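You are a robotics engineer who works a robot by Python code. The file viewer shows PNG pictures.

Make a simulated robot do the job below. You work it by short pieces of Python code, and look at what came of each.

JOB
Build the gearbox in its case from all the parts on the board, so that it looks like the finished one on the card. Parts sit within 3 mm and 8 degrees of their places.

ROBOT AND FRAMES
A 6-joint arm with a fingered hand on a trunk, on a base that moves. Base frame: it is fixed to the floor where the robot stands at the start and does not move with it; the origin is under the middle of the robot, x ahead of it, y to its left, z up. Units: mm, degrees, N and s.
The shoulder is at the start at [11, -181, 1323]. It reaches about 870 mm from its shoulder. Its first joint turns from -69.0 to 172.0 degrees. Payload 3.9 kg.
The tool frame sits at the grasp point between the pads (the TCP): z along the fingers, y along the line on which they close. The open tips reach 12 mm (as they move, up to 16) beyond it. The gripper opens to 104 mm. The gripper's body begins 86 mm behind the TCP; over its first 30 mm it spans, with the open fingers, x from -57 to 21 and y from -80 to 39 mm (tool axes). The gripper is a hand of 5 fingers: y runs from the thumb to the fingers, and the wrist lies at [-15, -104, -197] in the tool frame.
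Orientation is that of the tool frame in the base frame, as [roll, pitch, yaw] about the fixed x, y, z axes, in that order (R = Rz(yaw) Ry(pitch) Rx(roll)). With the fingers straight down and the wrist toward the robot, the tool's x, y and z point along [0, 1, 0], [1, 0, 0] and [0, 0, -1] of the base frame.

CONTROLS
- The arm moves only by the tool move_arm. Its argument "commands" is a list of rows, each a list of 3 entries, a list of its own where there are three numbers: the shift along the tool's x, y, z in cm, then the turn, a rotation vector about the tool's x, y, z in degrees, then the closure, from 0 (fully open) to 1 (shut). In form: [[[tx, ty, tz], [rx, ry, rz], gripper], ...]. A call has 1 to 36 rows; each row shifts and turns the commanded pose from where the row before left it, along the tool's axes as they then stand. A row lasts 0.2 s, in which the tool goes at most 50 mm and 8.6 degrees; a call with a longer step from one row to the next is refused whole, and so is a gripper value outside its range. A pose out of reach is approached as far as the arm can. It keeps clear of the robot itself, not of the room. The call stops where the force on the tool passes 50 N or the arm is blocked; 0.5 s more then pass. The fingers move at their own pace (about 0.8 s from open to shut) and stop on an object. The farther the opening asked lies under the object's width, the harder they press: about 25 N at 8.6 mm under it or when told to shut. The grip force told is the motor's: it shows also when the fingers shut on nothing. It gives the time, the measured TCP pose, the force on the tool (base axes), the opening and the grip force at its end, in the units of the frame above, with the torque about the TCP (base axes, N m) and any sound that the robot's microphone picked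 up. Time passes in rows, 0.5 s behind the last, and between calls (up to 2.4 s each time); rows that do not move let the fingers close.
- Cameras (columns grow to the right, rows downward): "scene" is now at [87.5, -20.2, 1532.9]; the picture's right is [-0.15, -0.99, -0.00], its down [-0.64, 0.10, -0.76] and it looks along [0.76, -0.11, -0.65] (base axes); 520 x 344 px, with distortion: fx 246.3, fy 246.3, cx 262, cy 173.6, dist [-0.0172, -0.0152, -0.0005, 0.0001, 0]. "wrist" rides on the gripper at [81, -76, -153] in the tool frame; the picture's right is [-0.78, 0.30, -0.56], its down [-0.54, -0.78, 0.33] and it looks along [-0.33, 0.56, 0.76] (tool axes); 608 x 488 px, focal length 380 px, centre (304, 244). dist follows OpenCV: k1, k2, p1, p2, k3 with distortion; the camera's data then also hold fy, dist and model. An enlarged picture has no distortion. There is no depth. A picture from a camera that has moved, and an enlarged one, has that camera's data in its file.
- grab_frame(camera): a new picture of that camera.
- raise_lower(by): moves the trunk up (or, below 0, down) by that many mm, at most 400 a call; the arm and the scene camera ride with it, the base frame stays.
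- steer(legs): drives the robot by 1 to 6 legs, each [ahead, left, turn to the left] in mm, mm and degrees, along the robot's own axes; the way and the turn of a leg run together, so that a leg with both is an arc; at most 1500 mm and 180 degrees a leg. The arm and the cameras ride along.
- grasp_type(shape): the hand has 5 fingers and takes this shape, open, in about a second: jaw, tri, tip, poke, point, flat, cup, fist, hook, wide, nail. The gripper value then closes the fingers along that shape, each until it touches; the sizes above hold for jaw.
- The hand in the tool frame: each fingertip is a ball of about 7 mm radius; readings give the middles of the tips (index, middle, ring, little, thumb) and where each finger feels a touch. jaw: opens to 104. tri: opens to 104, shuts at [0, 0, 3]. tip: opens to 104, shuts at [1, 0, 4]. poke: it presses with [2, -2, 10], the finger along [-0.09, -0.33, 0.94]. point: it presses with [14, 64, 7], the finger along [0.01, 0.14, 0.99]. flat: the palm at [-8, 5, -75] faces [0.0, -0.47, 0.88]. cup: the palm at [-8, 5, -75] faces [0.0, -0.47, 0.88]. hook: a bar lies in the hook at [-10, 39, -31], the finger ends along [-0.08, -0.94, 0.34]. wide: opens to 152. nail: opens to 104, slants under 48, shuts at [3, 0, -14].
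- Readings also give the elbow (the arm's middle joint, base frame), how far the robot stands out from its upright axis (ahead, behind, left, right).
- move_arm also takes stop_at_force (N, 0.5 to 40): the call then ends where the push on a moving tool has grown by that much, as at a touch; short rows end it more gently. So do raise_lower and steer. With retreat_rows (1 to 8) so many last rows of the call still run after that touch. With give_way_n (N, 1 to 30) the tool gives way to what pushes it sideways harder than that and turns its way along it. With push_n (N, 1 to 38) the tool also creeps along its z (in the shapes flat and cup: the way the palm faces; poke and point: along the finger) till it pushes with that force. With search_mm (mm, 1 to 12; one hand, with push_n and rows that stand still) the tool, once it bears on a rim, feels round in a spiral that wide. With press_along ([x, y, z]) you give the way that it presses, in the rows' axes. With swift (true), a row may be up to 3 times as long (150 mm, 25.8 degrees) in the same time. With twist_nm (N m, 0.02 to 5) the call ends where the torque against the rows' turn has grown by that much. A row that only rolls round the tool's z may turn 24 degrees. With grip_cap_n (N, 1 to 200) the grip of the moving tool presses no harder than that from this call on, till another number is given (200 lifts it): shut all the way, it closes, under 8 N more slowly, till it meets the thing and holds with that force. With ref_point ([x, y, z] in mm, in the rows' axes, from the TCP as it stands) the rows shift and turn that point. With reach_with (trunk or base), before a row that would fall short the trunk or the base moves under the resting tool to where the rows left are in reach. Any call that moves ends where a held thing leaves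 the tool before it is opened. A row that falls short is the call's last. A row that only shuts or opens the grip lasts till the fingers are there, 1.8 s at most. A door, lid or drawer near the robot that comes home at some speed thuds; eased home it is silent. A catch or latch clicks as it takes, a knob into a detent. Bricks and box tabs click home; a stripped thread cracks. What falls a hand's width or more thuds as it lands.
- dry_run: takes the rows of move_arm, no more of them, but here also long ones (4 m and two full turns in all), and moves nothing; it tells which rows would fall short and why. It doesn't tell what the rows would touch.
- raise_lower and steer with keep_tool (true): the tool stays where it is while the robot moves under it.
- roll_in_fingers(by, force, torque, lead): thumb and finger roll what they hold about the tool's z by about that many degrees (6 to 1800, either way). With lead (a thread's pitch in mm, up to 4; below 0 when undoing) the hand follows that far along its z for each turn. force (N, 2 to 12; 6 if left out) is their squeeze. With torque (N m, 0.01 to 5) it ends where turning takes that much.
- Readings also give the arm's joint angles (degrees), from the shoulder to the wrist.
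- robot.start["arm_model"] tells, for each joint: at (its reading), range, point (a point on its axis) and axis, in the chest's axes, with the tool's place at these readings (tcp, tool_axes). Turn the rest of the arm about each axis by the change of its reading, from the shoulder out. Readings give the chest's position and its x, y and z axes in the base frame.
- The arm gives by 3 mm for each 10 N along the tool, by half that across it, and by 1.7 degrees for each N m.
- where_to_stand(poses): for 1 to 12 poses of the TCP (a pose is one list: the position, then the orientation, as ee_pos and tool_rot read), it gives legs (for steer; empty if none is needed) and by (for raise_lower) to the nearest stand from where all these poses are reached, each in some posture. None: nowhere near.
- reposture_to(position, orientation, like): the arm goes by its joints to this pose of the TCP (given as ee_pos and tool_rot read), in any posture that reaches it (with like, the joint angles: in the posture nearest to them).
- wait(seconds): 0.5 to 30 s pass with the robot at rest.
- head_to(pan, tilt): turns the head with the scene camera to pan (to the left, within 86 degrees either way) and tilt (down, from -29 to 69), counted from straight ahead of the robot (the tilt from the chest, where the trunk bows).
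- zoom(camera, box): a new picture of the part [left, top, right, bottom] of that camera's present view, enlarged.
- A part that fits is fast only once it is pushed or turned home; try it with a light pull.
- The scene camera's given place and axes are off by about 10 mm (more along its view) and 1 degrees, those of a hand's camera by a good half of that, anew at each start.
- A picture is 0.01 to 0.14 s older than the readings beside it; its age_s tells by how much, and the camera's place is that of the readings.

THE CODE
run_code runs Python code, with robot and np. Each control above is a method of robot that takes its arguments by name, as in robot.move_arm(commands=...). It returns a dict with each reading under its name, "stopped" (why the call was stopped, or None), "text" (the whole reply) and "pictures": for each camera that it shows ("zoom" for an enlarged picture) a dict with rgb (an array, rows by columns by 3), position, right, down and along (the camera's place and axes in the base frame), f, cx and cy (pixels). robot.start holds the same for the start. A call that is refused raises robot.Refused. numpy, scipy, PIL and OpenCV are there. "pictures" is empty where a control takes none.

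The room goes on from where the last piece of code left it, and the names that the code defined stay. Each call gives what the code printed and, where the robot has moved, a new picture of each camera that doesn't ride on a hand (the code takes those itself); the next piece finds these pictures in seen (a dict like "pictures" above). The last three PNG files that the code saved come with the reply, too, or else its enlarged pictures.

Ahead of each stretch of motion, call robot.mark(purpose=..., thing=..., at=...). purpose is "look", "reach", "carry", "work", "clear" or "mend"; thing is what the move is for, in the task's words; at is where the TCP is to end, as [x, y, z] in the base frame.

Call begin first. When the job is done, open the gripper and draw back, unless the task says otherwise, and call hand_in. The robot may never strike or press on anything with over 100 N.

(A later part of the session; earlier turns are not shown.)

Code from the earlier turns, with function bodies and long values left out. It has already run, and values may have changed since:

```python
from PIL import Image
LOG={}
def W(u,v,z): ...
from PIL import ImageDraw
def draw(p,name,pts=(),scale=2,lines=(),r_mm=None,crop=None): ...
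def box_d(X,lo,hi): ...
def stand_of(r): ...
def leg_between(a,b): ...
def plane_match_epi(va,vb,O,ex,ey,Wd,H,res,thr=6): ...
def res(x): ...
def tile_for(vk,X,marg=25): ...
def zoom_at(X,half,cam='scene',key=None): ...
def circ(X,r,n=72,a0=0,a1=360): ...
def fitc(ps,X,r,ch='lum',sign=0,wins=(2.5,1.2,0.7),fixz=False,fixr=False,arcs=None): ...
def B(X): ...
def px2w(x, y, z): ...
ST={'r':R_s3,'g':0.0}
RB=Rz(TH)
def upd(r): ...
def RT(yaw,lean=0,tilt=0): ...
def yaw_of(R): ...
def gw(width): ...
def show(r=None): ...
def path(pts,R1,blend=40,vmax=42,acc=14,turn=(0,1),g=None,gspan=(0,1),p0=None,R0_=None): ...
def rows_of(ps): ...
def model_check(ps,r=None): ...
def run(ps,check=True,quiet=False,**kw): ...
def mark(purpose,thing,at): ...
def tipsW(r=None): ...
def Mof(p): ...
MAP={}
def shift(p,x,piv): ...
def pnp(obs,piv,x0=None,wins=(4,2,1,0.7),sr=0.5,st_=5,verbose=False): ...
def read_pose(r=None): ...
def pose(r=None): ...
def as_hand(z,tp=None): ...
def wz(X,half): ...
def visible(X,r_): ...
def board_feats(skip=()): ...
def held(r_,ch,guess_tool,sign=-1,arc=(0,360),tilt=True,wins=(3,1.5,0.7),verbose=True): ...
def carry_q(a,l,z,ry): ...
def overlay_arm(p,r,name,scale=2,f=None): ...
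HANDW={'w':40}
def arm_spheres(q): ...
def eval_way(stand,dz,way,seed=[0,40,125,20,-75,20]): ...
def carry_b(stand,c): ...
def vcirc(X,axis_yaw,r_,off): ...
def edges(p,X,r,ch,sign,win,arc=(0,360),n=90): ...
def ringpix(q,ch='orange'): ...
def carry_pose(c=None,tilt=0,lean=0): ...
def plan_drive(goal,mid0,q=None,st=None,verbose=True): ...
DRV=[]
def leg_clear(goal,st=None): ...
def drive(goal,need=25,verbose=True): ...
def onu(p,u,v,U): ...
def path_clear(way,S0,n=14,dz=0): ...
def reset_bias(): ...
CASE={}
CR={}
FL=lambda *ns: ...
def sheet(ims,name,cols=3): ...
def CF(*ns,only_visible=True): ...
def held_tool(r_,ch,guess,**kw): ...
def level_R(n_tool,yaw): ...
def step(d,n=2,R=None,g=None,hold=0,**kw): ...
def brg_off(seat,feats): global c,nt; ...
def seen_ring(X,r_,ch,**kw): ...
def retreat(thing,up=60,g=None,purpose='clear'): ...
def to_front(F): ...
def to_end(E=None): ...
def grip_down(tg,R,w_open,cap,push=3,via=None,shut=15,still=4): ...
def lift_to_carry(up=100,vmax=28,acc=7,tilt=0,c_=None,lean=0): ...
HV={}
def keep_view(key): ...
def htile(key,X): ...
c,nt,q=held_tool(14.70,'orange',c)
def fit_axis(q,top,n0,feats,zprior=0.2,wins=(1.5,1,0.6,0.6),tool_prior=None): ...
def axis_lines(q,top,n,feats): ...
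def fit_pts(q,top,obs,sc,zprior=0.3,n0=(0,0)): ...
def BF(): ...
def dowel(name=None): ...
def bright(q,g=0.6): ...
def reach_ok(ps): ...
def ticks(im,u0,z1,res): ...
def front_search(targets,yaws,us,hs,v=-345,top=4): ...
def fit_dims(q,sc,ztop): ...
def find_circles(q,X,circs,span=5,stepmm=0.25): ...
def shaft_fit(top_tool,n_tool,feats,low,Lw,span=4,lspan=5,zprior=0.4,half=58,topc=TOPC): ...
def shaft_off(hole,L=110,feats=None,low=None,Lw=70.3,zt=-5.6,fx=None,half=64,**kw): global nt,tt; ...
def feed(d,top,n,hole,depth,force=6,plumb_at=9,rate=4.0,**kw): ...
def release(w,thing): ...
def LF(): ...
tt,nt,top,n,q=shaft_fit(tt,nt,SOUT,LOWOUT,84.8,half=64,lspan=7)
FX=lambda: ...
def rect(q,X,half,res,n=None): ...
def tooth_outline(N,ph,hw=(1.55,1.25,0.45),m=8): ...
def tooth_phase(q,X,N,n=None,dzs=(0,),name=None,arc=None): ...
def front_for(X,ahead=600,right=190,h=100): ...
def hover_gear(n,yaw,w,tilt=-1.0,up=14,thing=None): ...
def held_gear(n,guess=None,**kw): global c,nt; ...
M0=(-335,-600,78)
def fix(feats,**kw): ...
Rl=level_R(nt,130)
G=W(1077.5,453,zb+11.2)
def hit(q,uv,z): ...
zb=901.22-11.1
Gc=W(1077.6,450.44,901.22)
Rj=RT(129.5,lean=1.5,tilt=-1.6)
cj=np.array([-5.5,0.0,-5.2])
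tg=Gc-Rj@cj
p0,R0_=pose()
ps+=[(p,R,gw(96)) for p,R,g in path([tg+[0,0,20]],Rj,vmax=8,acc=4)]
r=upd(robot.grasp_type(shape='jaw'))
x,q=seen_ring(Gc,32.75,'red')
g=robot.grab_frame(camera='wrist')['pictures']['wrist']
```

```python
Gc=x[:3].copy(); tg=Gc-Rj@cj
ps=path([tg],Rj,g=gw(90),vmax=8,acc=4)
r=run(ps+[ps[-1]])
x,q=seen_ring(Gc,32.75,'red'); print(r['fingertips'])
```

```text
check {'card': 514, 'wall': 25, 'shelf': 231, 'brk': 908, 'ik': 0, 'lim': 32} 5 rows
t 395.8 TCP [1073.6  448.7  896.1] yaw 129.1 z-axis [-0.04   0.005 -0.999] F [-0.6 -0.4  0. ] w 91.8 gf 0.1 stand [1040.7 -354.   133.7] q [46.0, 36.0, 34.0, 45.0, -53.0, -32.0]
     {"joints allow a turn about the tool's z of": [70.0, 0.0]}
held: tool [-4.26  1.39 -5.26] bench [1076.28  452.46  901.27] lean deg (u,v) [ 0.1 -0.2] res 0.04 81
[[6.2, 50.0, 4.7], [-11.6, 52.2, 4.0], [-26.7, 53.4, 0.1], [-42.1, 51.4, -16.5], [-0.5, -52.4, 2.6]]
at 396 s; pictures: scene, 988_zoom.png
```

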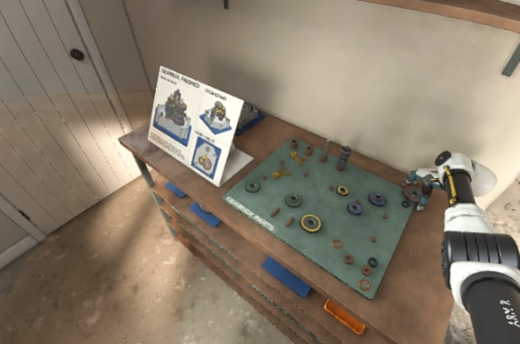

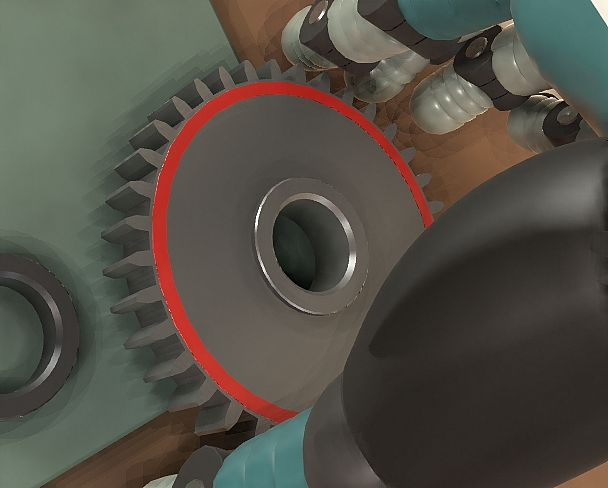

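```python
p_,R_=pose()
r=run([(p_,R_,gw(50))],grip_cap_n=16); print(r['fingertips'])
c=np.array([-4.3,1.4,-5.3]); q=held_gear('red')
```

```text
check {'card': 516, 'wall': 26, 'shelf': 245, 'brk': 916, 'ik': 0, 'lim': 32} 1 rows
t 397.9 TCP [1073.8  448.3  896.5] yaw 129.1 z-axis [-0.04   0.005 -0.999] F [ 0.2 -0.4  0.2] w 67.3 gf 15.7 stand [1040.7 -354.   133.7] q [46.0, 36.0, 35.0, 45.0, -53.0, -32.0]
     {'mean force': [0.14, -0.13, 0.05], 'touch': [[6.6, 38.2, 1.6], [-10.2, 38.2, 1.1], None, None, [1.2, -35.3, -0.6]], "joints allow a turn about the tool's z of": [70.0, 0.0]}
[[6.3, 42.4, 4.1], [-11.1, 40.7, 4.4], [-26.5, 36.9, 0.7], [-42.2, 38.7, -12.7], [1.2, -39.1, 3.0]]
held: tool [-3.06  3.23 -6.6 ] bench [1074.44  452.66  903.11] lean deg (u,v) [ 0.4 -0. ] res 0.05 82
at 398 s; pictures: scene, 992_zoom.png
```

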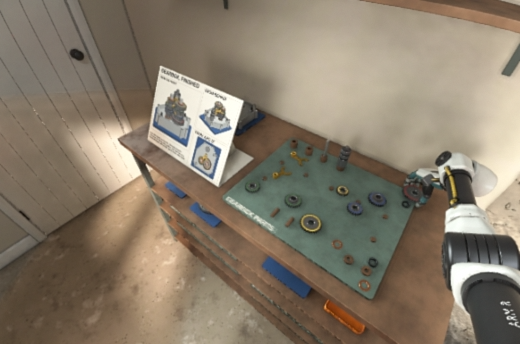

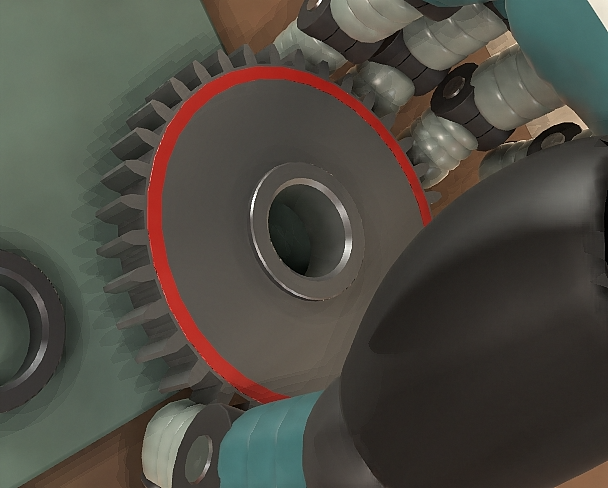

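```python
mark('carry','red gear',W(316.9,396.7,945))
r=step([0,0,15],n=3,hold=3); print(r['fingertips'])
q=held_gear('red'); t0=r['time_s']; c0_=c.copy(); n0_=nt.copy()
```

```text
check {'card': 516, 'wall': 27, 'shelf': 232, 'brk': 911, 'ik': 0, 'lim': 35} 6 rows
t 400.0 TCP [1073.4  446.2  910.9] yaw 129.1 z-axis [-0.042  0.004 -0.999] F [ 0.5 -0.6 -4. ] w 67.2 gf 16.1 stand [1040.7 -354.1  133.7] q [43.0, 37.0, 42.0, 45.0, -56.0, -28.0]
     {'mean force': [0.08, -0.07, -3.47], 'touch': [[5.9, 37.6, 2.6], [-10.4, 37.6, 1.3], None, None, [0.9, -35.4, -0.1]], "joints allow a turn about the tool's z of": [80.0, 0.0]}
[[6.3, 42.4, 4.1], [-11.1, 40.7, 4.4], [-26.5, 36.9, 0.7], [-42.2, 38.7, -12.7], [1.2, -39.1, 3.0]]
held: tool [-3.09  3.42 -6.36] bench [1073.91  450.8   917.27] lean deg (u,v) [ 0.3 -0.3] res 0.04 82
at 400 s; pictures: scene, 996_zoom.png
```

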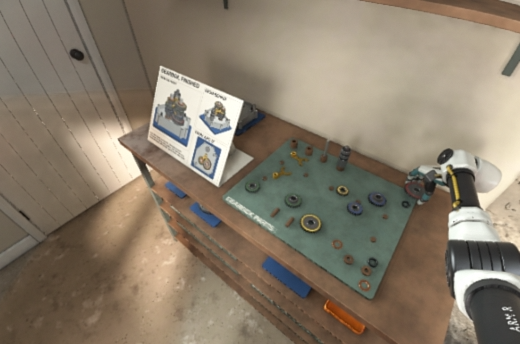

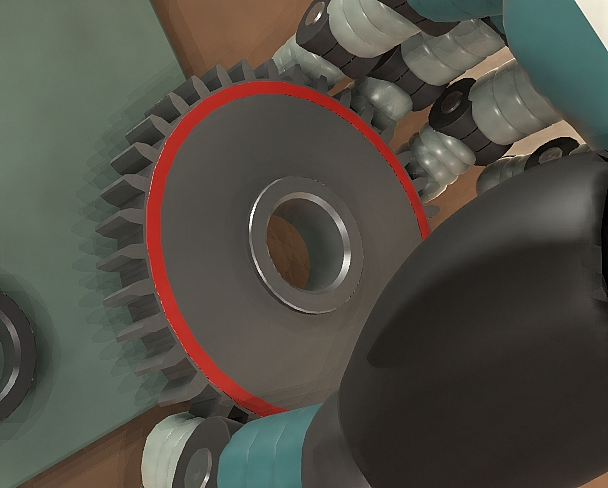

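```python
r=upd(robot.wait(seconds=3)); show(); print(r['fingertips'])
q=held_gear('red'); print('dt',r['time_s']-t0,(c-c0_).round(2),np.degrees(nt-n0_).round(2))
```

```text
t 403.0 TCP [1073.5  446.3  910.9] yaw 129.1 z-axis [-0.04   0.005 -0.999] F [-0.4 -0.5 -4. ] w 67.2 gf 16.2 stand [1040.7 -354.1  133.7] q [43.0, 37.0, 42.0, 45.0, -56.0, -28.0]
     {'mean force': [-0.01, 0.12, -3.22], 'touch': [[5.9, 37.7, 2.5], [-10.2, 38.8, 0.4], None, None, [0.4, -35.9, 0.6]]}
[[6.3, 42.4, 4.1], [-11.1, 40.7, 4.4], [-26.5, 36.9, 0.7], [-42.2, 38.7, -12.7], [1.2, -39.1, 3.0]]
held: tool [-3.05  3.34 -6.5 ] bench [1074.01  450.75  917.4 ] lean deg (u,v) [ 0.2 -0.3] res 0.03 82
dt 3.0 [ 0.05 -0.07 -0.13] [-0.04  0.07  0.  ]
at 403 s; pictures: scene, 999_zoom.png
```

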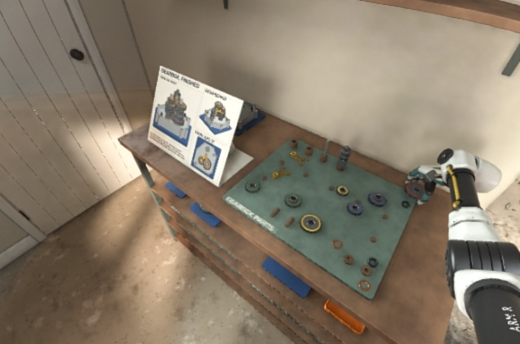

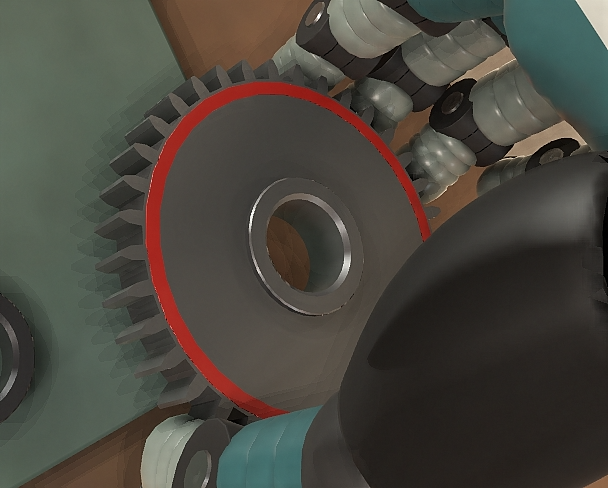

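```python
for k,v in CASE.items(): print(k,B(v).round(1),CR.get(k))
print(list(HV.keys())); print(list(LOG.keys()))
```

```text
seatL [267.  396.6 918. ] 17.638227663020256
seatR [316.8 396.7 918. ] 17.62956545766774
rod [291.8 444.5 918. ] 5.163005212286774
drum [291.7 480.4 918. ] 7.195414585976271
dF [231.2 361.6 930. ] 8.20086428462058
dB [349.6 471.5 930. ] 8.434093439632962
r1 [207.  361.8 930. ] 6.804141881771338
r2 [225.3 341.6 930. ] 6.810959535287804
r5 [372.8 473.2 930. ] 6.726171299170621
r6 [332.  511.4 930. ] 6.916760234843471
r7 [257.3 511.3 930. ] 6.9339012097540795
r8 [206.7 446.8 930. ] 6.778995940432814
brgL [266.9 396.5 921.2] None
brgR [317.  397.  921.4] None
topL [ 266.9  396.7 1008.4] None
topR [ 316.7  396.7 1008.4] None
['h6', 'h7']
['P1card', 'P1board', 'P1case', 'case0', 'tips_s2', 'tips_w0', 'TB3', 'z3_brg1', 'z3_brg2', 'z3_red', 'z3_yelS', 'z3_yelL', 'z3_bluL', 'z3_bluS', 'z3_grnL', 'z3_grnS', 'z3_wash1', 'z3_wash2', 'fallen', 'left', 'w5_dF', 'w5_dB', 'w5_r1', 'w5_r2', 'w5_r5', 'w5_r6', 'w5_r7', 'w5_r8', 'w_D1', 'w_D2', 'w_in', 'w_out', 't1', 't2', 'T6']
at 403 s; pictures: none, as the robot has not moved
```

```python
for k in ['case0','w_D1','w_D2','w_in','w_out','t1','t2','T6','left']:
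    v=LOG[k]; print(k,type(v), (list(v.keys()) if isinstance(v,dict) else (len(v) if isinstance(v,list) else getattr(v,'size',None))))
ims=[]
for k in ['w_D1','w_D2','w_in','w_out']:
    v=LOG[k]
    if isinstance(v,dict) and 'rgb' in v:
        print(k,B(v['position']).round(),v['f'])
        im=Image.fromarray(bright(dict(rgb=rect(v,W(300,420,930),110,2.7)),0.7)['rgb']); d=ImageDraw.Draw(im)
        for u in range(200,411,20): d.line([((u-190)*2.7,0),((u-190)*2.7,8)],fill=(255,0,0)); d.text(((u-190)*2.7,8),str(u),fill=(255,255,0))
        for vv in range(320,531,20): d.line([(0,(530-vv)*2.7),(8,(530-vv)*2.7)],fill=(255,0,0)); d.text((10,(530-vv)*2.7-5),str(vv),fill=(255,255,0))
        x0,y0=(316.9-190)*2.7,(530-396.7)*2.7
        for rr in (38,52): d.ellipse([x0-rr*2.7,y0-rr*2.7,x0+rr*2.7,y0+rr*2.7],outline=(0,255,0))
        ims.append(im)
sheet(ims,'a.png',2)
```

```text
case0 <class 'dict'> ['position', 'right', 'down', 'along', 'f', 'cx', 'cy', 'age_s', 'rgb']
w_D1 <class 'dict'> ['position', 'right', 'down', 'along', 'f', 'cx', 'cy', 'age_s', 'rgb']
w_D2 <class 'dict'> ['position', 'right', 'down', 'along', 'f', 'cx', 'cy', 'age_s', 'rgb']
w_in <class 'dict'> ['position', 'right', 'down', 'along', 'f', 'cx', 'cy', 'age_s', 'rgb']
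w_out <class 'dict'> ['position', 'right', 'down', 'along', 'f', 'cx', 'cy', 'age_s', 'rgb']
t1 <class 'PIL.Image.Image'> (520, 520)
t2 <class 'PIL.Image.Image'> (520, 520)
T6 <class 'list'> 9
left <class 'dict'> ['position', 'right', 'down', 'along', 'f', 'cx', 'cy', 'fy', 'dist', 'model', 'age_s', 'rgb']
w_D1 [ 928.   15. 1074.] 2286.3
w_D2 [ 928.   15. 1074.] 2286.3
w_in [ 568.  311. 1167.] 1024.0
w_out [ 640.  309. 1163.] 955.4
at 403 s; pictures: a.png
```

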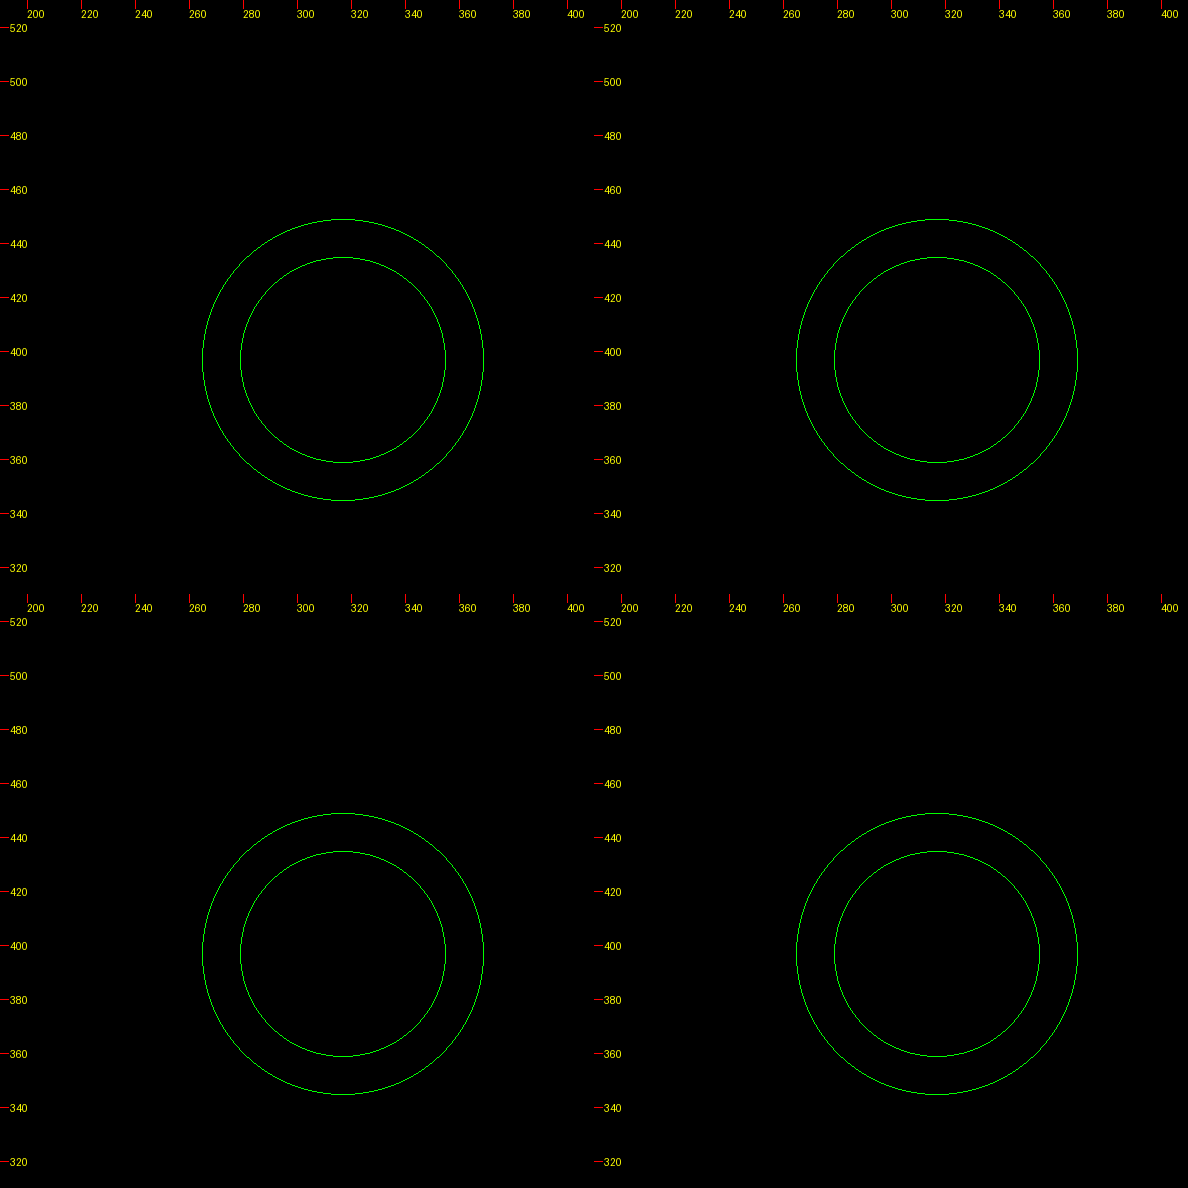

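```python
HANDW['w']=72
r=lift_to_carry(up=110,tilt=-1.6,lean=1.5,vmax=32,acc=8)
q=held_gear('red')
print(leg_clear(M0)[0], leg_between(stand_of(ST['r']),np.array(M0,float)))
print(DRV[-8:])
```

```text
check {'card': 220, 'wall': 40, 'shelf': 136, 'brk': 693, 'ik': 0, 'lim': 13} 19 rows
t 408.0 TCP [ 809.1  170.7 1058.7] yaw 123.9 z-axis [-0.038  0.006 -0.999] F [-1.1 -0.8 -3.2] w 61.9 gf 16.3 stand [1040.7 -354.1  133.7] q [30.0, -10.0, 105.0, -15.0, -96.0, 6.0]
     {'touch': [[7.3, 41.8, -2.4], [-9.2, 39.9, -3.9], None, None, [1.0, -33.8, -2.2]], "joints allow a turn about the tool's z of": [10.0, -90.0]}
held: tool [ 0.56  5.09 -8.36] bench [ 806.07  174.52 1067.2 ] lean deg (u,v) [-6.1 -9.4] res 0.03 83
{'card': 99, 'wall': 312, 'brk': 594, 'shelf': 254, 'base': 70, 'basewall': 69, 'shafts': 172} [145.0, 1446.9, -55.71]
[([-169.4, 1071.2, -24.31], [-167.8, 1064.8, -24.2]), ([502.7, 150.8, -3.11], [500.3, 147.8, -2.9]), ([228.8, 172.8, -39.21], [219.9, 167.1, -39.2]), ([-217.7, -164.5, 38.99], [-215.2, -163.0, 38.5]), ([-506.3, -148.8, 3.49], [-520.0, -144.7, 3.7]), ([291.0, -1058.3, 23.79], [286.8, -1032.6, 23.6]), ([-258.0, 1029.2, -21.81], [-55.7, 207.4, -4.6]), ([-144.9, -545.3, 38.79], [-145.8, -545.3, 38.5])]
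at 408 s; pictures: scene, 1003_zoom.png
```

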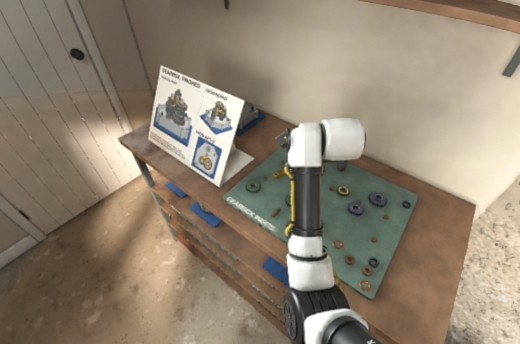

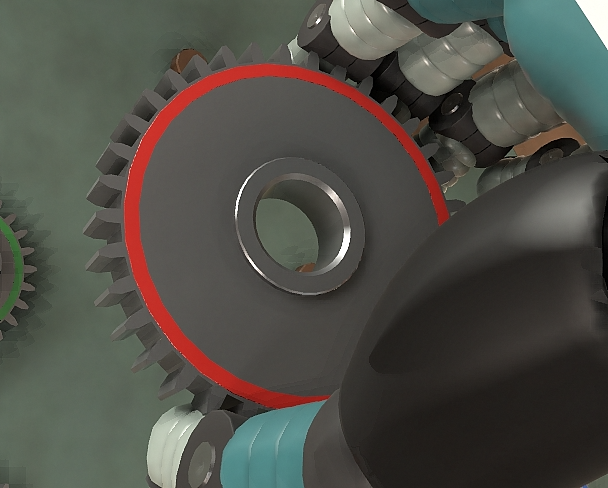

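```python
print(ST['r']['fingertips'],ST['r']['touch'], nt.round(3))
for nm,tp in zip(['idx','mid','ring','lit','thumb'],ST['r']['fingertips']):
    d=np.array(tp)-c; h=d@nt; print(nm,'below top face',round(-h,1),'radius',round(np.linalg.norm(d-h*nt),1))
for tp in ST['r']['touch']:
    if tp: d=np.array(tp)-c; h=d@nt; print('touch below top face',round(-h,1),'radius',round(np.linalg.norm(d-h*nt),1))
g=robot.grab_frame(camera='wrist')['pictures']['wrist']
Image.fromarray(g['rgb']).resize((1216,976),Image.BICUBIC).save('w.png')
q=held_gear('red')
p_,R_=pose(); z=zoom_at(p_,70); Image.fromarray(z['rgb']).resize((1040,688),Image.BICUBIC).save('s.png')
```

```text
[[6.3, 42.4, 4.1], [-11.0, 36.9, 4.3], [-26.5, 36.9, 0.7], [-42.2, 38.7, -12.7], [-0.2, -37.2, 3.7]] [[7.3, 41.8, -2.4], [-9.2, 39.9, -3.9], None, None, [1.0, -33.8, -2.2]] [ 0.204 -0.049 -0.978]
idx below top face 12.8 radius 37.6
mid below top face 16.3 radius 32.3
ring below top face 15.9 radius 39.6
lit below top face 6.1 radius 54.2
thumb below top face 9.9 radius 42.9
touch below top face 6.2 radius 37.3
touch below top face 8.0 radius 35.5
touch below top face 4.0 radius 39.2
held: tool [ 0.81  4.73 -9.16] bench [ 806.09  174.08 1068.  ] lean deg (u,v) [-6.8 -9.2] res 0.04 87
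at 408 s; pictures: w.png, s.png
```

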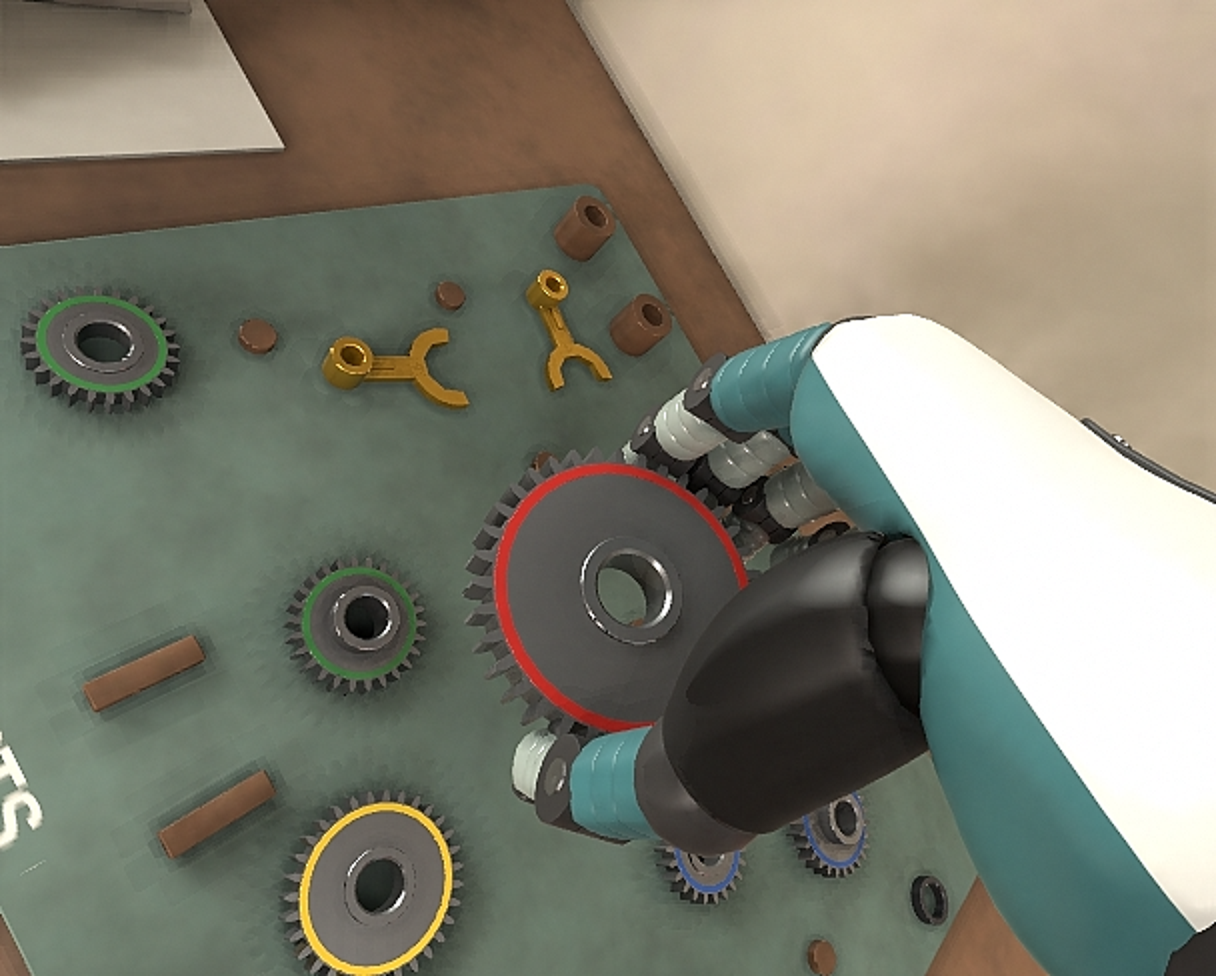

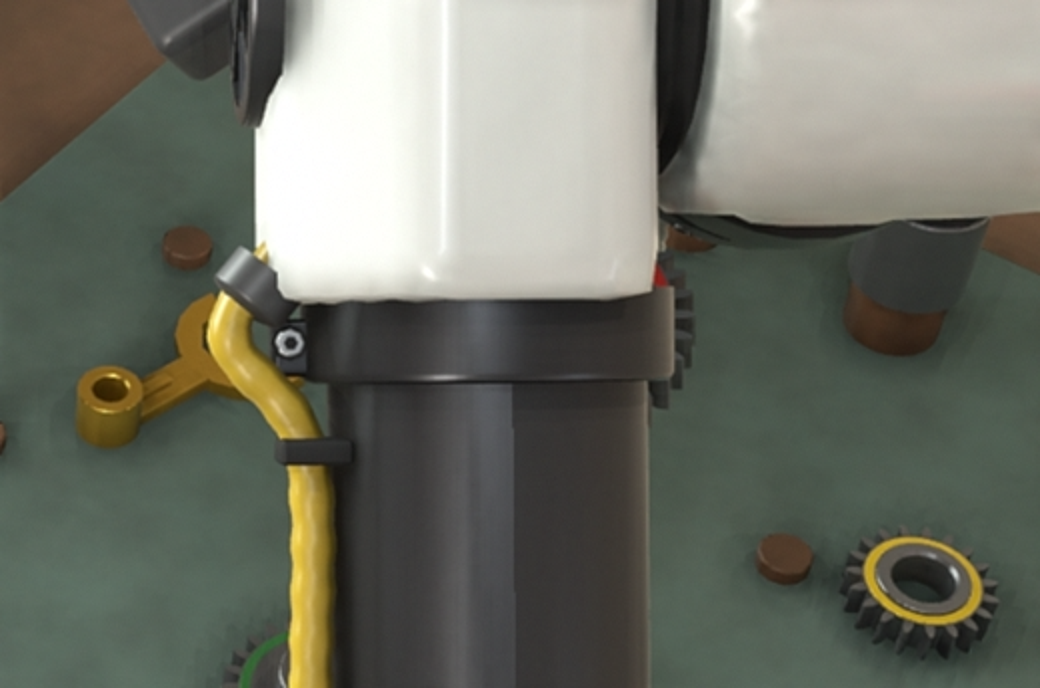

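```python
e=fix(board_feats()); print(e, ST['bias'].round(2)); show()
keep_view('h8')
S2=W(689,413,914.4)
q=wz(S2,30)
draw(bright(q,0.8),'a.png',lines=[circ(S2,14.5),circ(S2-[0,0,24],14.5)],scale=1.5)
f=fitc([q],S2,8.3,'lum',+1,wins=(3,1.5,0.7),fixz=True); print(B(f[0]).round(1),f[1:])
for yaw in (110,120,128):
    Rl=level_R(nt,yaw); tg=S2+[0,0,11.3]-Rl@c; p0,_=pose()
    ps=path([W(700,300,1020),tg+[0,0,45]+RB@[-3,-10,0],tg+[0,0,8]],Rl,blend=50,vmax=30,acc=8,turn=(0,0.7))
    print(yaw,len(ps),reach_ok(ps),model_check(ps))
```

```text
fix(3): true TCP [ 808.36  169.17 1057.55] yaw 123.76 z-axis [-0.036  0.007 -0.999] bias [ 1.9 -4.5  0.2] [ 0.05 -0.1  -0.11] res 0.06
0.058718452937363 [ 0.01 -0.11 -0.11 -0.   -4.91  0.15]
t 408.0 TCP [ 808.4  169.2 1057.6] yaw 123.8 z-axis [-0.036  0.007 -0.999] F [-1.1 -0.8 -3.2] w 61.9 gf 16.3 stand [1040.7 -354.1  133.7] q [30.0, -10.0, 105.0, -15.0, -96.0, 6.0]
     {'touch': [[7.3, 41.8, -2.4], [-9.2, 39.9, -3.9], None, None, [1.0, -33.8, -2.2]], "joints allow a turn about the tool's z of": [10.0, -90.0]}
[688.7 414.2 914.4] (np.float64(7.74263280671372), 0.03740953210263287, [70])
110 14 False {'card': 120, 'wall': 127, 'shelf': 181, 'brk': 567, 'ik': -70, 'lim': 14}
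120 14 False {'card': 136, 'wall': 129, 'shelf': 175, 'brk': 565, 'ik': -77, 'lim': 0}
128 14 False {'card': 150, 'wall': 133, 'shelf': 170, 'brk': 564, 'ik': -83, 'lim': 0}
at 408 s; pictures: scene, a.png
```

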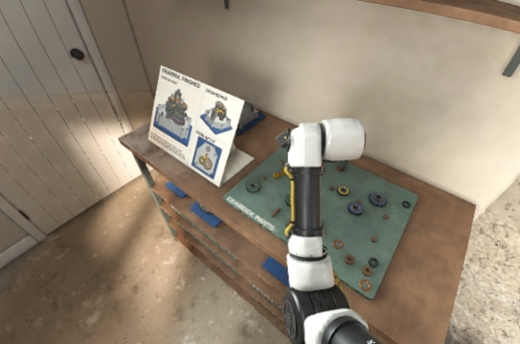

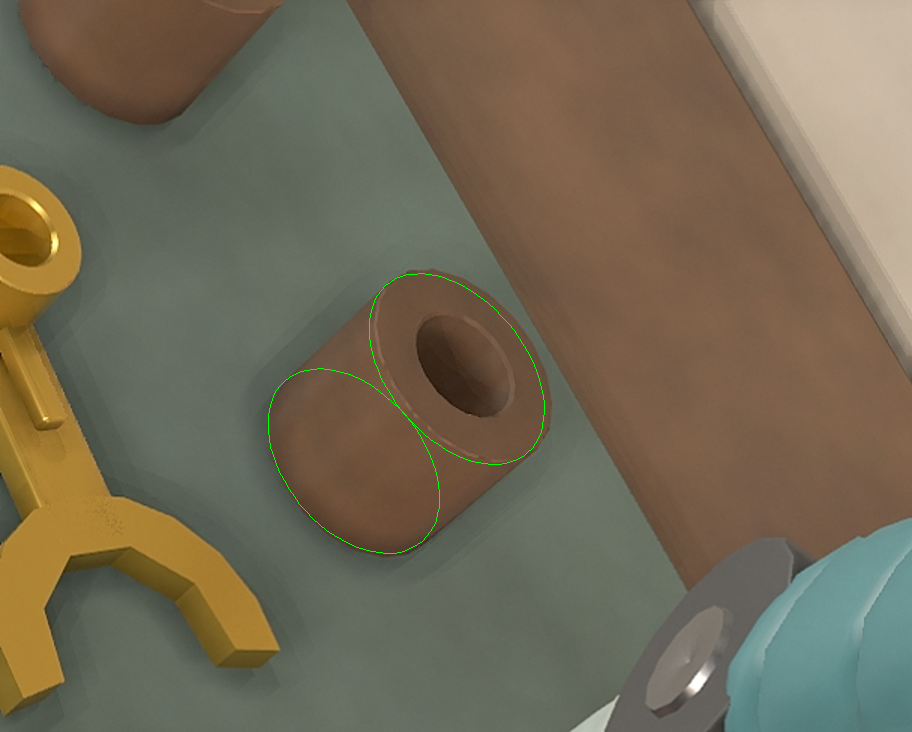

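```python
def hit_z(q,uv,z): return hit(q,uv,z)
q0=as_hand(dict(robot.grab_frame(camera='wrist')['pictures']['wrist']))
X=(hit(q0,(72,337),895)+hit(q0,(108,407),895))/2; print(B(X))
q=wz(X,55); Image.fromarray(q['rgb']).resize((1216,976),Image.BICUBIC).save('w.png')
im=Image.fromarray(bright(dict(rgb=rect(q,W(*B(X)[:2],890.4),60,8)),0.8)['rgb']); d=ImageDraw.Draw(im); u0,v0=B(X)[:2]
for u in range(int(u0-60)//10*10+10,int(u0+60),10): d.line([((u-u0+60)*8,0),((u-u0+60)*8,960)],fill=(255,255,0)) if u%20==0 else None; d.text(((u-u0+60)*8+2,2),str(u),fill=(255,255,0))
for v in range(int(v0-60)//10*10+10,int(v0+60),10): d.line([(0,(v0+60-v)*8),(960,(v0+60-v)*8)],fill=(255,255,0)) if v%20==0 else None; d.text((2,(v0+60-v)*8),str(v),fill=(255,255,0))
im.save('a.png'); print(B(q['position']))
```

```text
[781.37180957 102.61743582 895.        ]
[ 792.05631607   59.87762088 1206.75955646]
at 408 s; pictures: w.png, a.png
```

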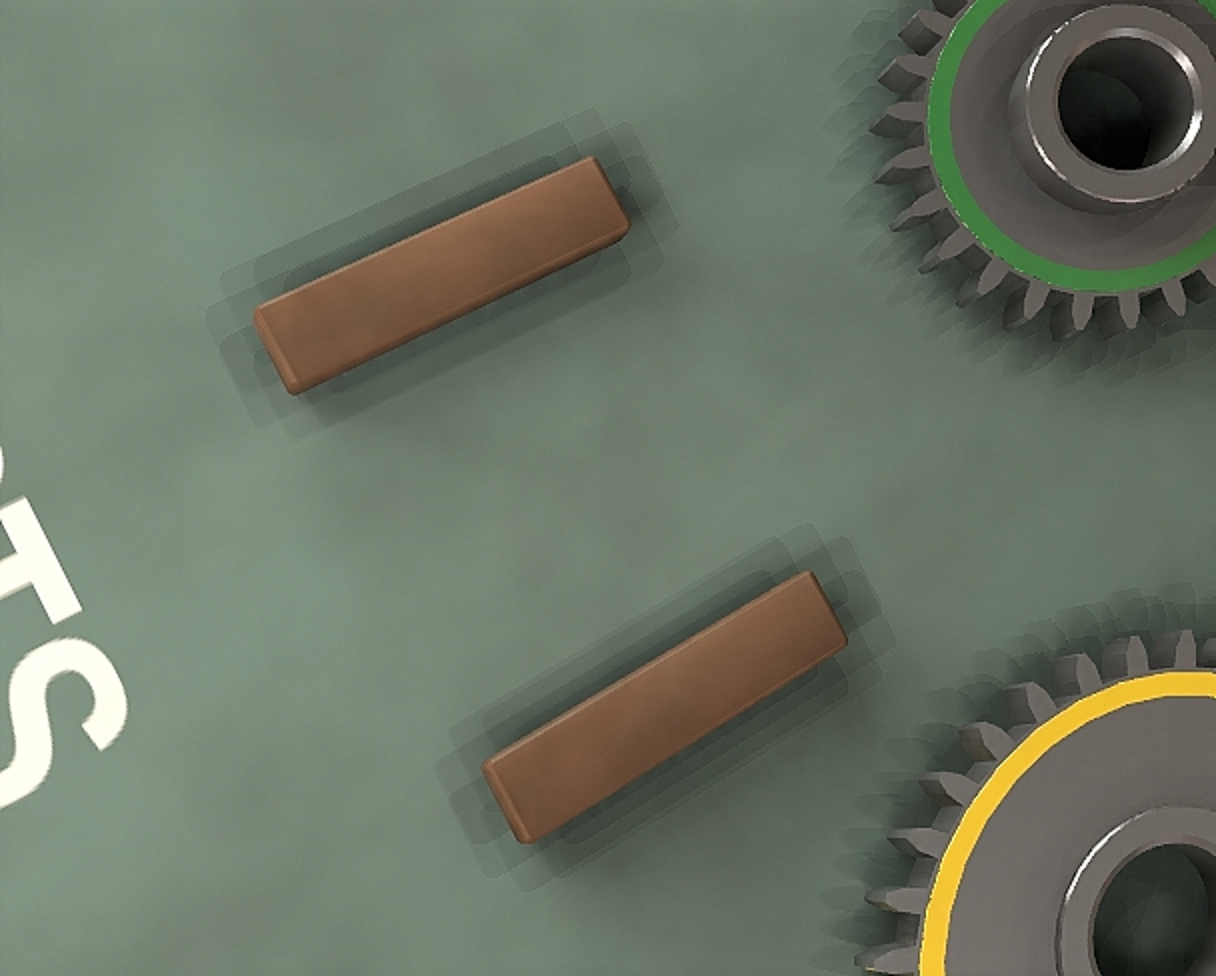

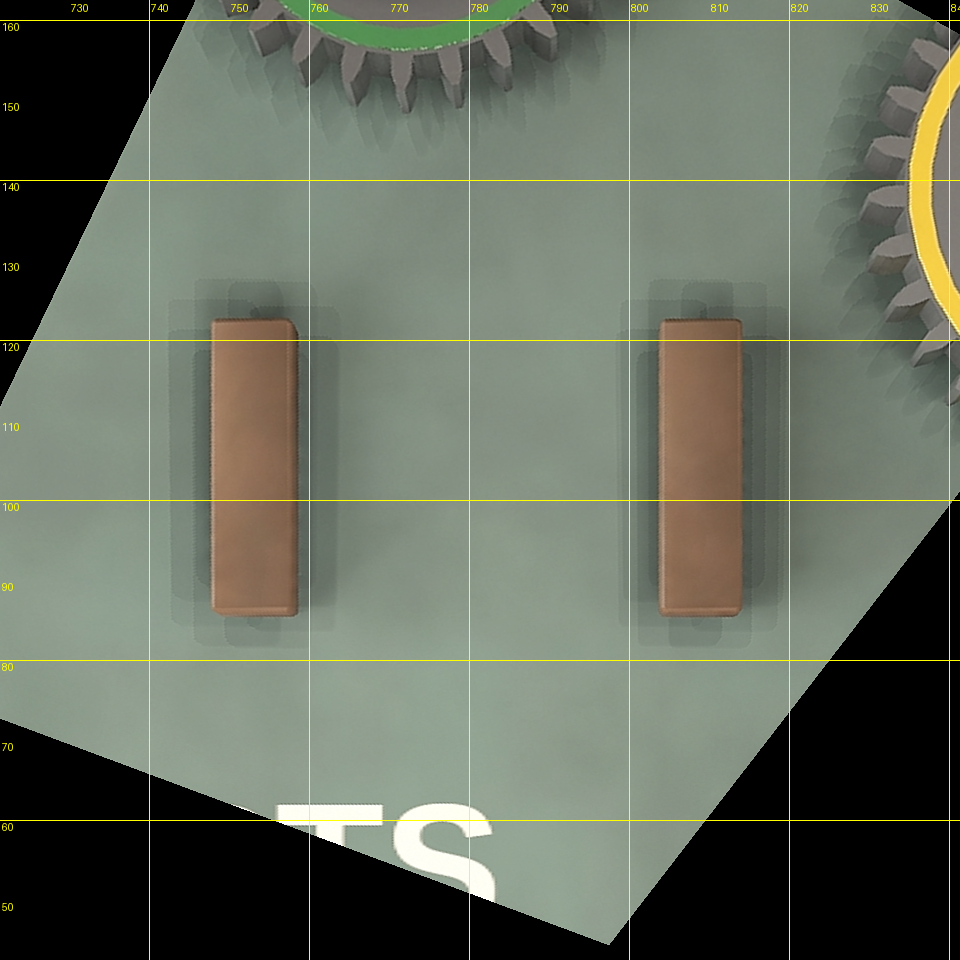

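```python
def obst(P):
    P=np.atleast_2d(P); o=[]
    for lo,hi in (([748,86,880],[758,122,898.4]),([804,86,880],[814,122,898.4])): o.append(box_d(P,np.array(lo),np.array(hi)))
    for n,rr,zt in (('grnL',28,901.5),('grnL',13,911),('yelL',33,901.5)):
        b=B(MAP[n]); dr=np.maximum(np.linalg.norm(P[:,:2]-b[:2],axis=1)-rr,0); o.append(np.hypot(dr,np.maximum(P[:,2]-zt,0)))
    return np.array(o).min(1)
def finger_pts(ys):
    P=[]
    for (x_,z_),y in zip(((6,4),(-11,4),(-27,0.5),(-42,-14),(0,3)),ys):
        for k in (0,0.5,1): P.append([x_,y+(15*k if y>0 else -6*k),z_-15*k])
    return np.array(P)
for yaw in (125,135,145,155,165,175):
    for cu,cv in ((781,96),(781,100),(781,104)):
        R=RT(yaw,1.5,-2.5); t=W(cu,cv,913)-R@c
        P=np.vstack([finger_pts([42,37,37,39,-37]),finger_pts([52,52,52,52,-52])]); Pb=np.array([B(t+R@p) for p in P])
        p0,_=pose(); ps=path([t+[0,0,50],t],R,vmax=35,acc=10,turn=(0,0.8))
        print(yaw,cv,(obst(Pb)-8).round(1),round(B(t)[2],1),reach_ok(ps),model_check(ps)['lim'])
```

```text
125 96 [-4.3 15.5 -4.8 -1.9 28.7] 903.6 False 1
125 100 [-1.3 11.5 -4.8 -5.6 29.5] 903.6 False 1
125 104 [ 2.3  7.5 -7.9 -6.5 30.5] 903.6 False 2
135 96 [-4.8 10.8 -4.8  0.7 37.5] 903.6 False 4
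135 100 [-4.7  6.8 -4.8 -0.4 38.3] 903.6 False 5
135 104 [-2.2  2.8 -5.1 -3.5 38.4] 903.6 False 6
145 96 [-4.6  5.3 -1.8  1.5 37.6] 903.6 False 8
145 100 [-4.6  1.3 -4.3 -0.  34.4] 903.6 False 8
145 104 [-4.6 -2.6 -4.8 -0.2 31.2] 903.6 False 9
155 96 [-5.4  0.3  6.1  7.5 29. ] 903.6 False 11
155 100 [-4.6 -2.6  2.5  4.2 25.3] 903.6 False 12
155 104 [-3.2 -3.5 -1.2  1.3 21.8] 903.6 False 12
165 96 [-5.4 -1.1  9.3 12.7 18.8] 903.6 True 14
165 100 [-5.4 -1.1  7.9  9.4 15.2] 903.6 True 14
165 104 [-5.  -1.1  4.3  6.3 11.7] 903.6 True 14
175 96 [-5.4  0.1 12.8 20.4  9. ] 903.6 True 14
175 100 [-5.4  0.1 11.  17.2  5.5] 903.6 True 14
175 104 [-5.4  0.1  9.8 14.2  2.3] 903.6 True 14
at 408 s; pictures: scene
```

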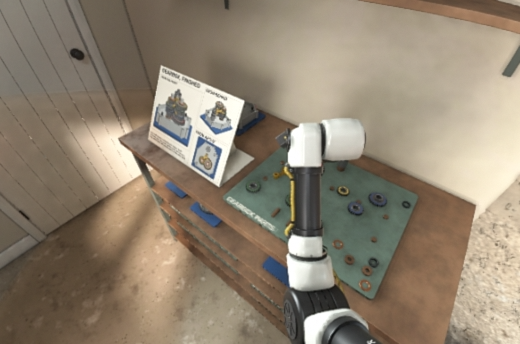

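```python
Rb=RT(177,1.0,-2.5); t=W(781,103,0)-Rb@c; t[2]=913.5
mark('mend','red gear: settle it on the two bars and grip it at mid height',t)
ps=path([t+[0,0,45],t],Rb,vmax=30,acc=7,turn=(0,0.8),blend=40)
print(reach_ok(ps))
r=run(ps,grip_cap_n=12); print(r['fingertips'])
q=held_gear('red')
g=robot.grab_frame(camera='wrist')['pictures']['wrist']
Image.fromarray(g['rgb']).resize((1216,976),Image.BICUBIC).save('w.png')
```

```text
True
check {'card': 175, 'wall': 319, 'shelf': 259, 'brk': 695, 'ik': 0, 'lim': 14} 12 rows
t 410.7 TCP [784.4 102.7 914.1] yaw 176.9 z-axis [-0.048 -0.014 -0.999] F [-0.3 -0.2 -3.5] w 61.6 gf 11.7 stand [1040.7 -354.1  133.7] q [19.0, -3.0, 98.0, 24.0, -87.0, -38.0]
     {'touch': [[6.7, 41.1, -3.1], [-9.6, 38.7, -3.4], None, None, [0.1, -32.8, -0.7]], "joints allow a turn about the tool's z of": [20.0, -70.0]}
[[6.3, 42.3, 3.8], [-12.1, 38.2, 3.4], [-26.5, 36.9, 0.7], [-42.2, 38.7, -12.7], [1.0, -38.0, 3.1]]
held: tool [ 0.99  4.92 -9.4 ] bench [779.94 102.06 923.69] lean deg (u,v) [ 4.5 -9.5] res 0.04 88
at 411 s; pictures: scene, w.png
```

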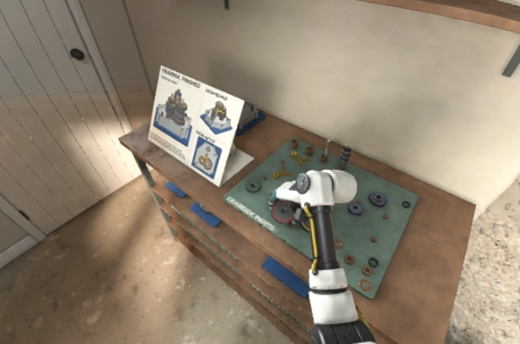

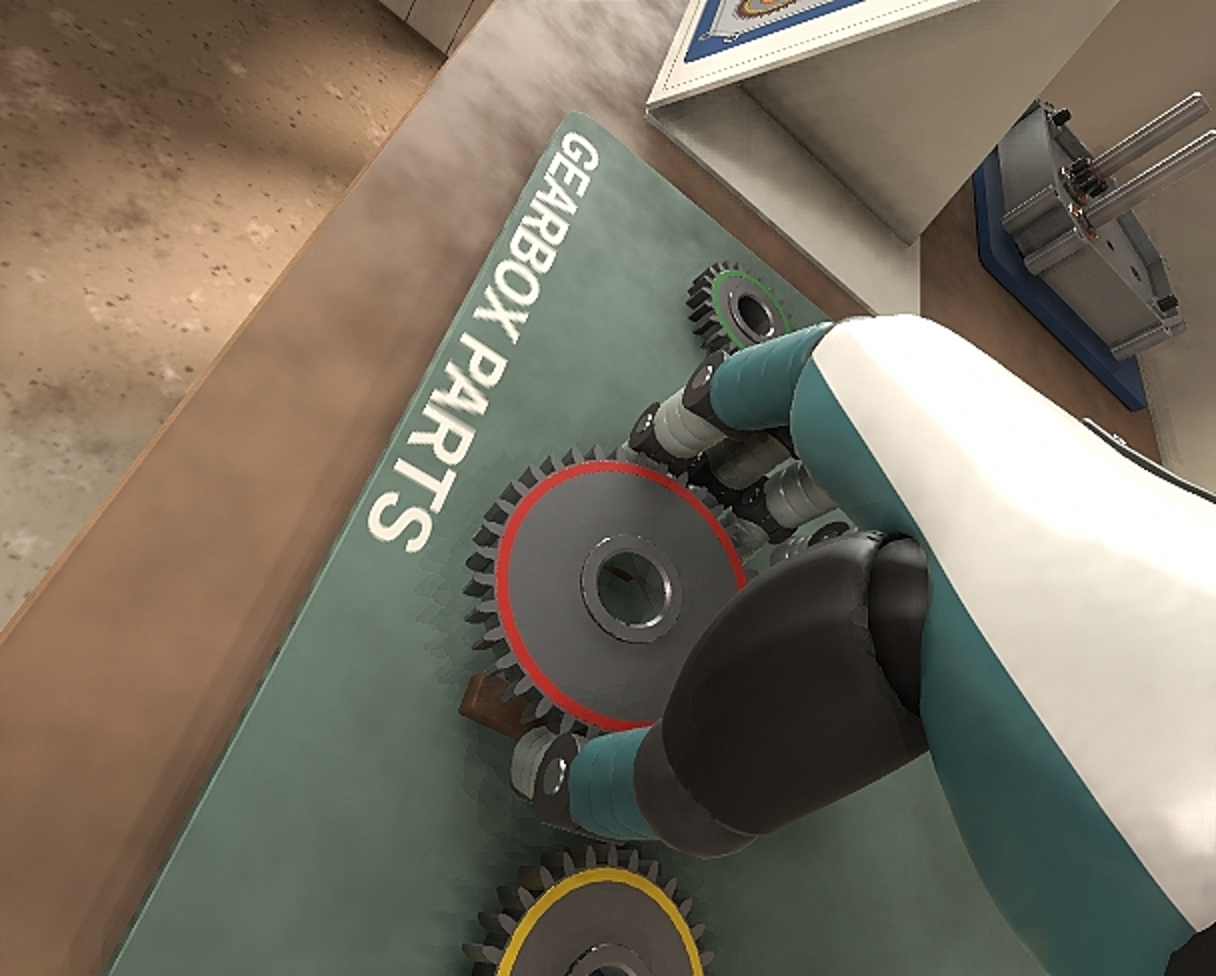

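```python
r=step([0,0,-7],n=4,stop_at_force=2.0)
p_,R_=pose()
r=run([(p_,R_,gw(w)) for w in (58,62,66,70,74,79,86)])
x,q=seen_ring(W(781,103,908),32.75,'red',wins=(6,3,1.5,0.7)); print(r['fingertips'])
g=robot.grab_frame(camera='wrist')['pictures']['wrist']
Image.fromarray(g['rgb']).resize((1216,976),Image.BICUBIC).save('w.png')
```

```text
check {'card': 174, 'wall': 389, 'shelf': 335, 'brk': 746, 'ik': 0, 'lim': 21} 4 rows
t 411.9 TCP [784.6 101.7 906.8] yaw 176.8 z-axis [-0.05  -0.012 -0.999] F [ 0.3  0.4 -2.1] w 61.7 gf 11.7 stand [1040.7 -354.1  133.7] q [19.0, -3.0, 98.0, 24.0, -86.0, -38.0]
     {'touch': [[6.9, 41.1, -3.3], [-9.7, 38.2, 1.3], None, None, [1.2, -33.7, 0.2]], "joints allow a turn about the tool's z of": [20.0, -70.0]}
check {'card': 175, 'wall': 390, 'shelf': 340, 'brk': 749, 'ik': 0, 'lim': 21} 7 rows
t 413.5 TCP [784.7 103.5 907.1] yaw 176.9 z-axis [-0.048 -0.012 -0.999] F [-0.6  0.1  1. ] w 86.7 gf 0.1 stand [1040.7 -354.1  133.7] q [19.0, -3.0, 98.0, 24.0, -86.0, -38.0]
     {'mean force': [-0.03, 0.07, -1.33], "joints allow a turn about the tool's z of": [20.0, -70.0]}
held: tool [0.88 4.24 0.58] bench [780.43 102.88 906.69] lean deg (u,v) [ 0.  -0.1] res 0.03 97
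[[6.6, 49.9, 3.7], [-11.2, 50.4, 4.2], [-28.7, 51.3, -0.3], [-41.5, 50.3, -15.4], [0.3, -51.3, 3.1]]
at 414 s; pictures: scene, w.png
```

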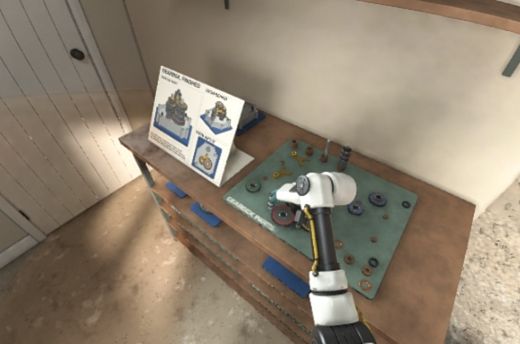

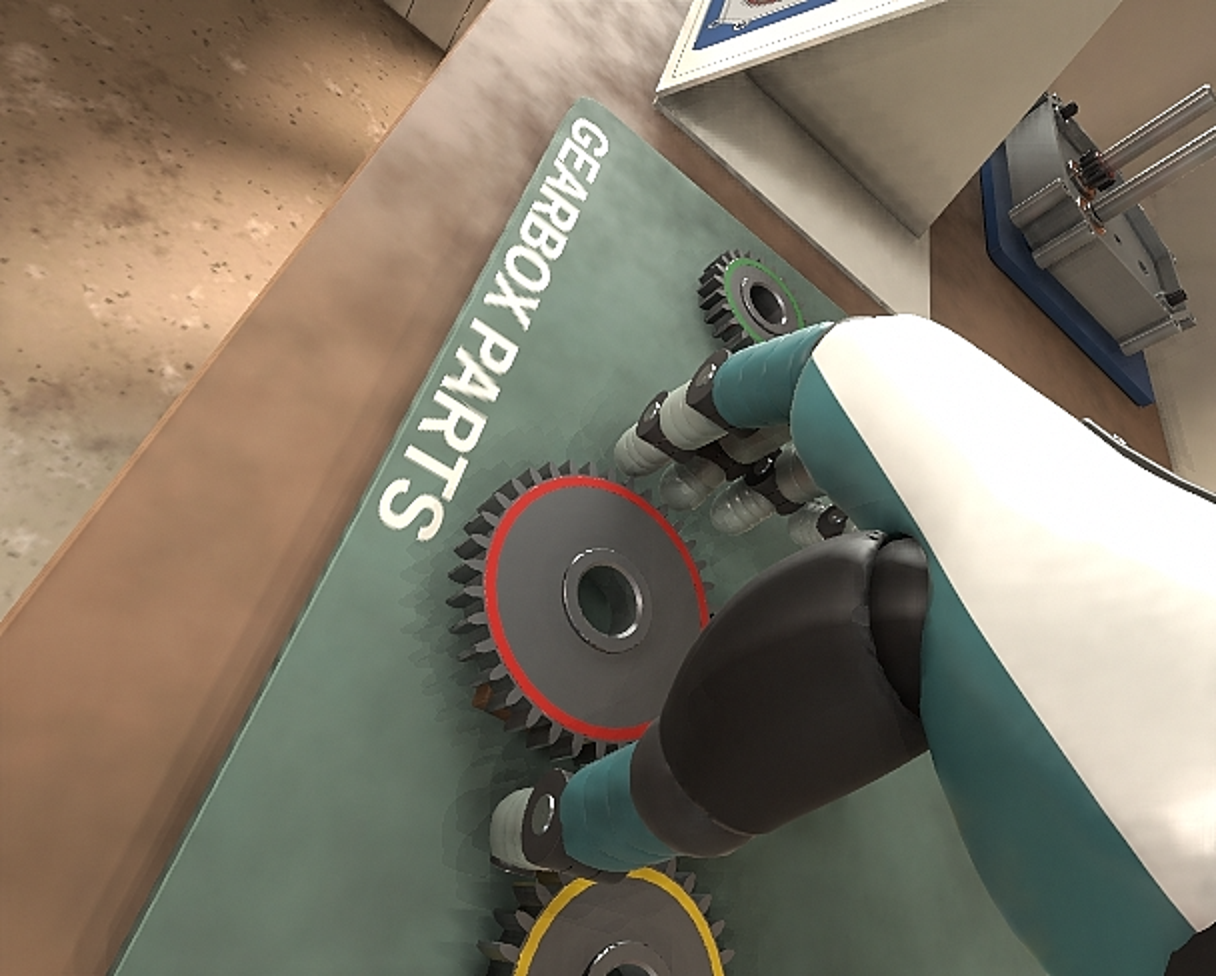

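```python
Gc=x[:3].copy(); p_,R_=pose(); cj=np.array([-2.5,2.2,-1.2]); tg=Gc-R_@cj
r=run([(p_+(tg-p_)*0.6,R_,gw(86)),(tg,R_,gw(86)),(tg,R_,gw(86))])
x,q=seen_ring(Gc,32.75,'red')
```

```text
check {'card': 172, 'wall': 390, 'shelf': 341, 'brk': 748, 'ik': 0, 'lim': 20} 3 rows
t 414.2 TCP [783.8 100.  906.9] yaw 176.8 z-axis [-0.048 -0.012 -0.999] F [-0.   0.5 -0.2] w 86.9 gf 0.1 stand [1040.7 -354.1  133.7] q [19.0, -3.0, 98.0, 23.0, -86.0, -38.0]
     {"joints allow a turn about the tool's z of": [20.0, -70.0]}
held: tool [-2.46  2.84  0.34] bench [781.13 102.61 906.61] lean deg (u,v) [ 0.1 -0.1] res 0.04 88
at 414 s; pictures: scene, 1073_zoom.png
```

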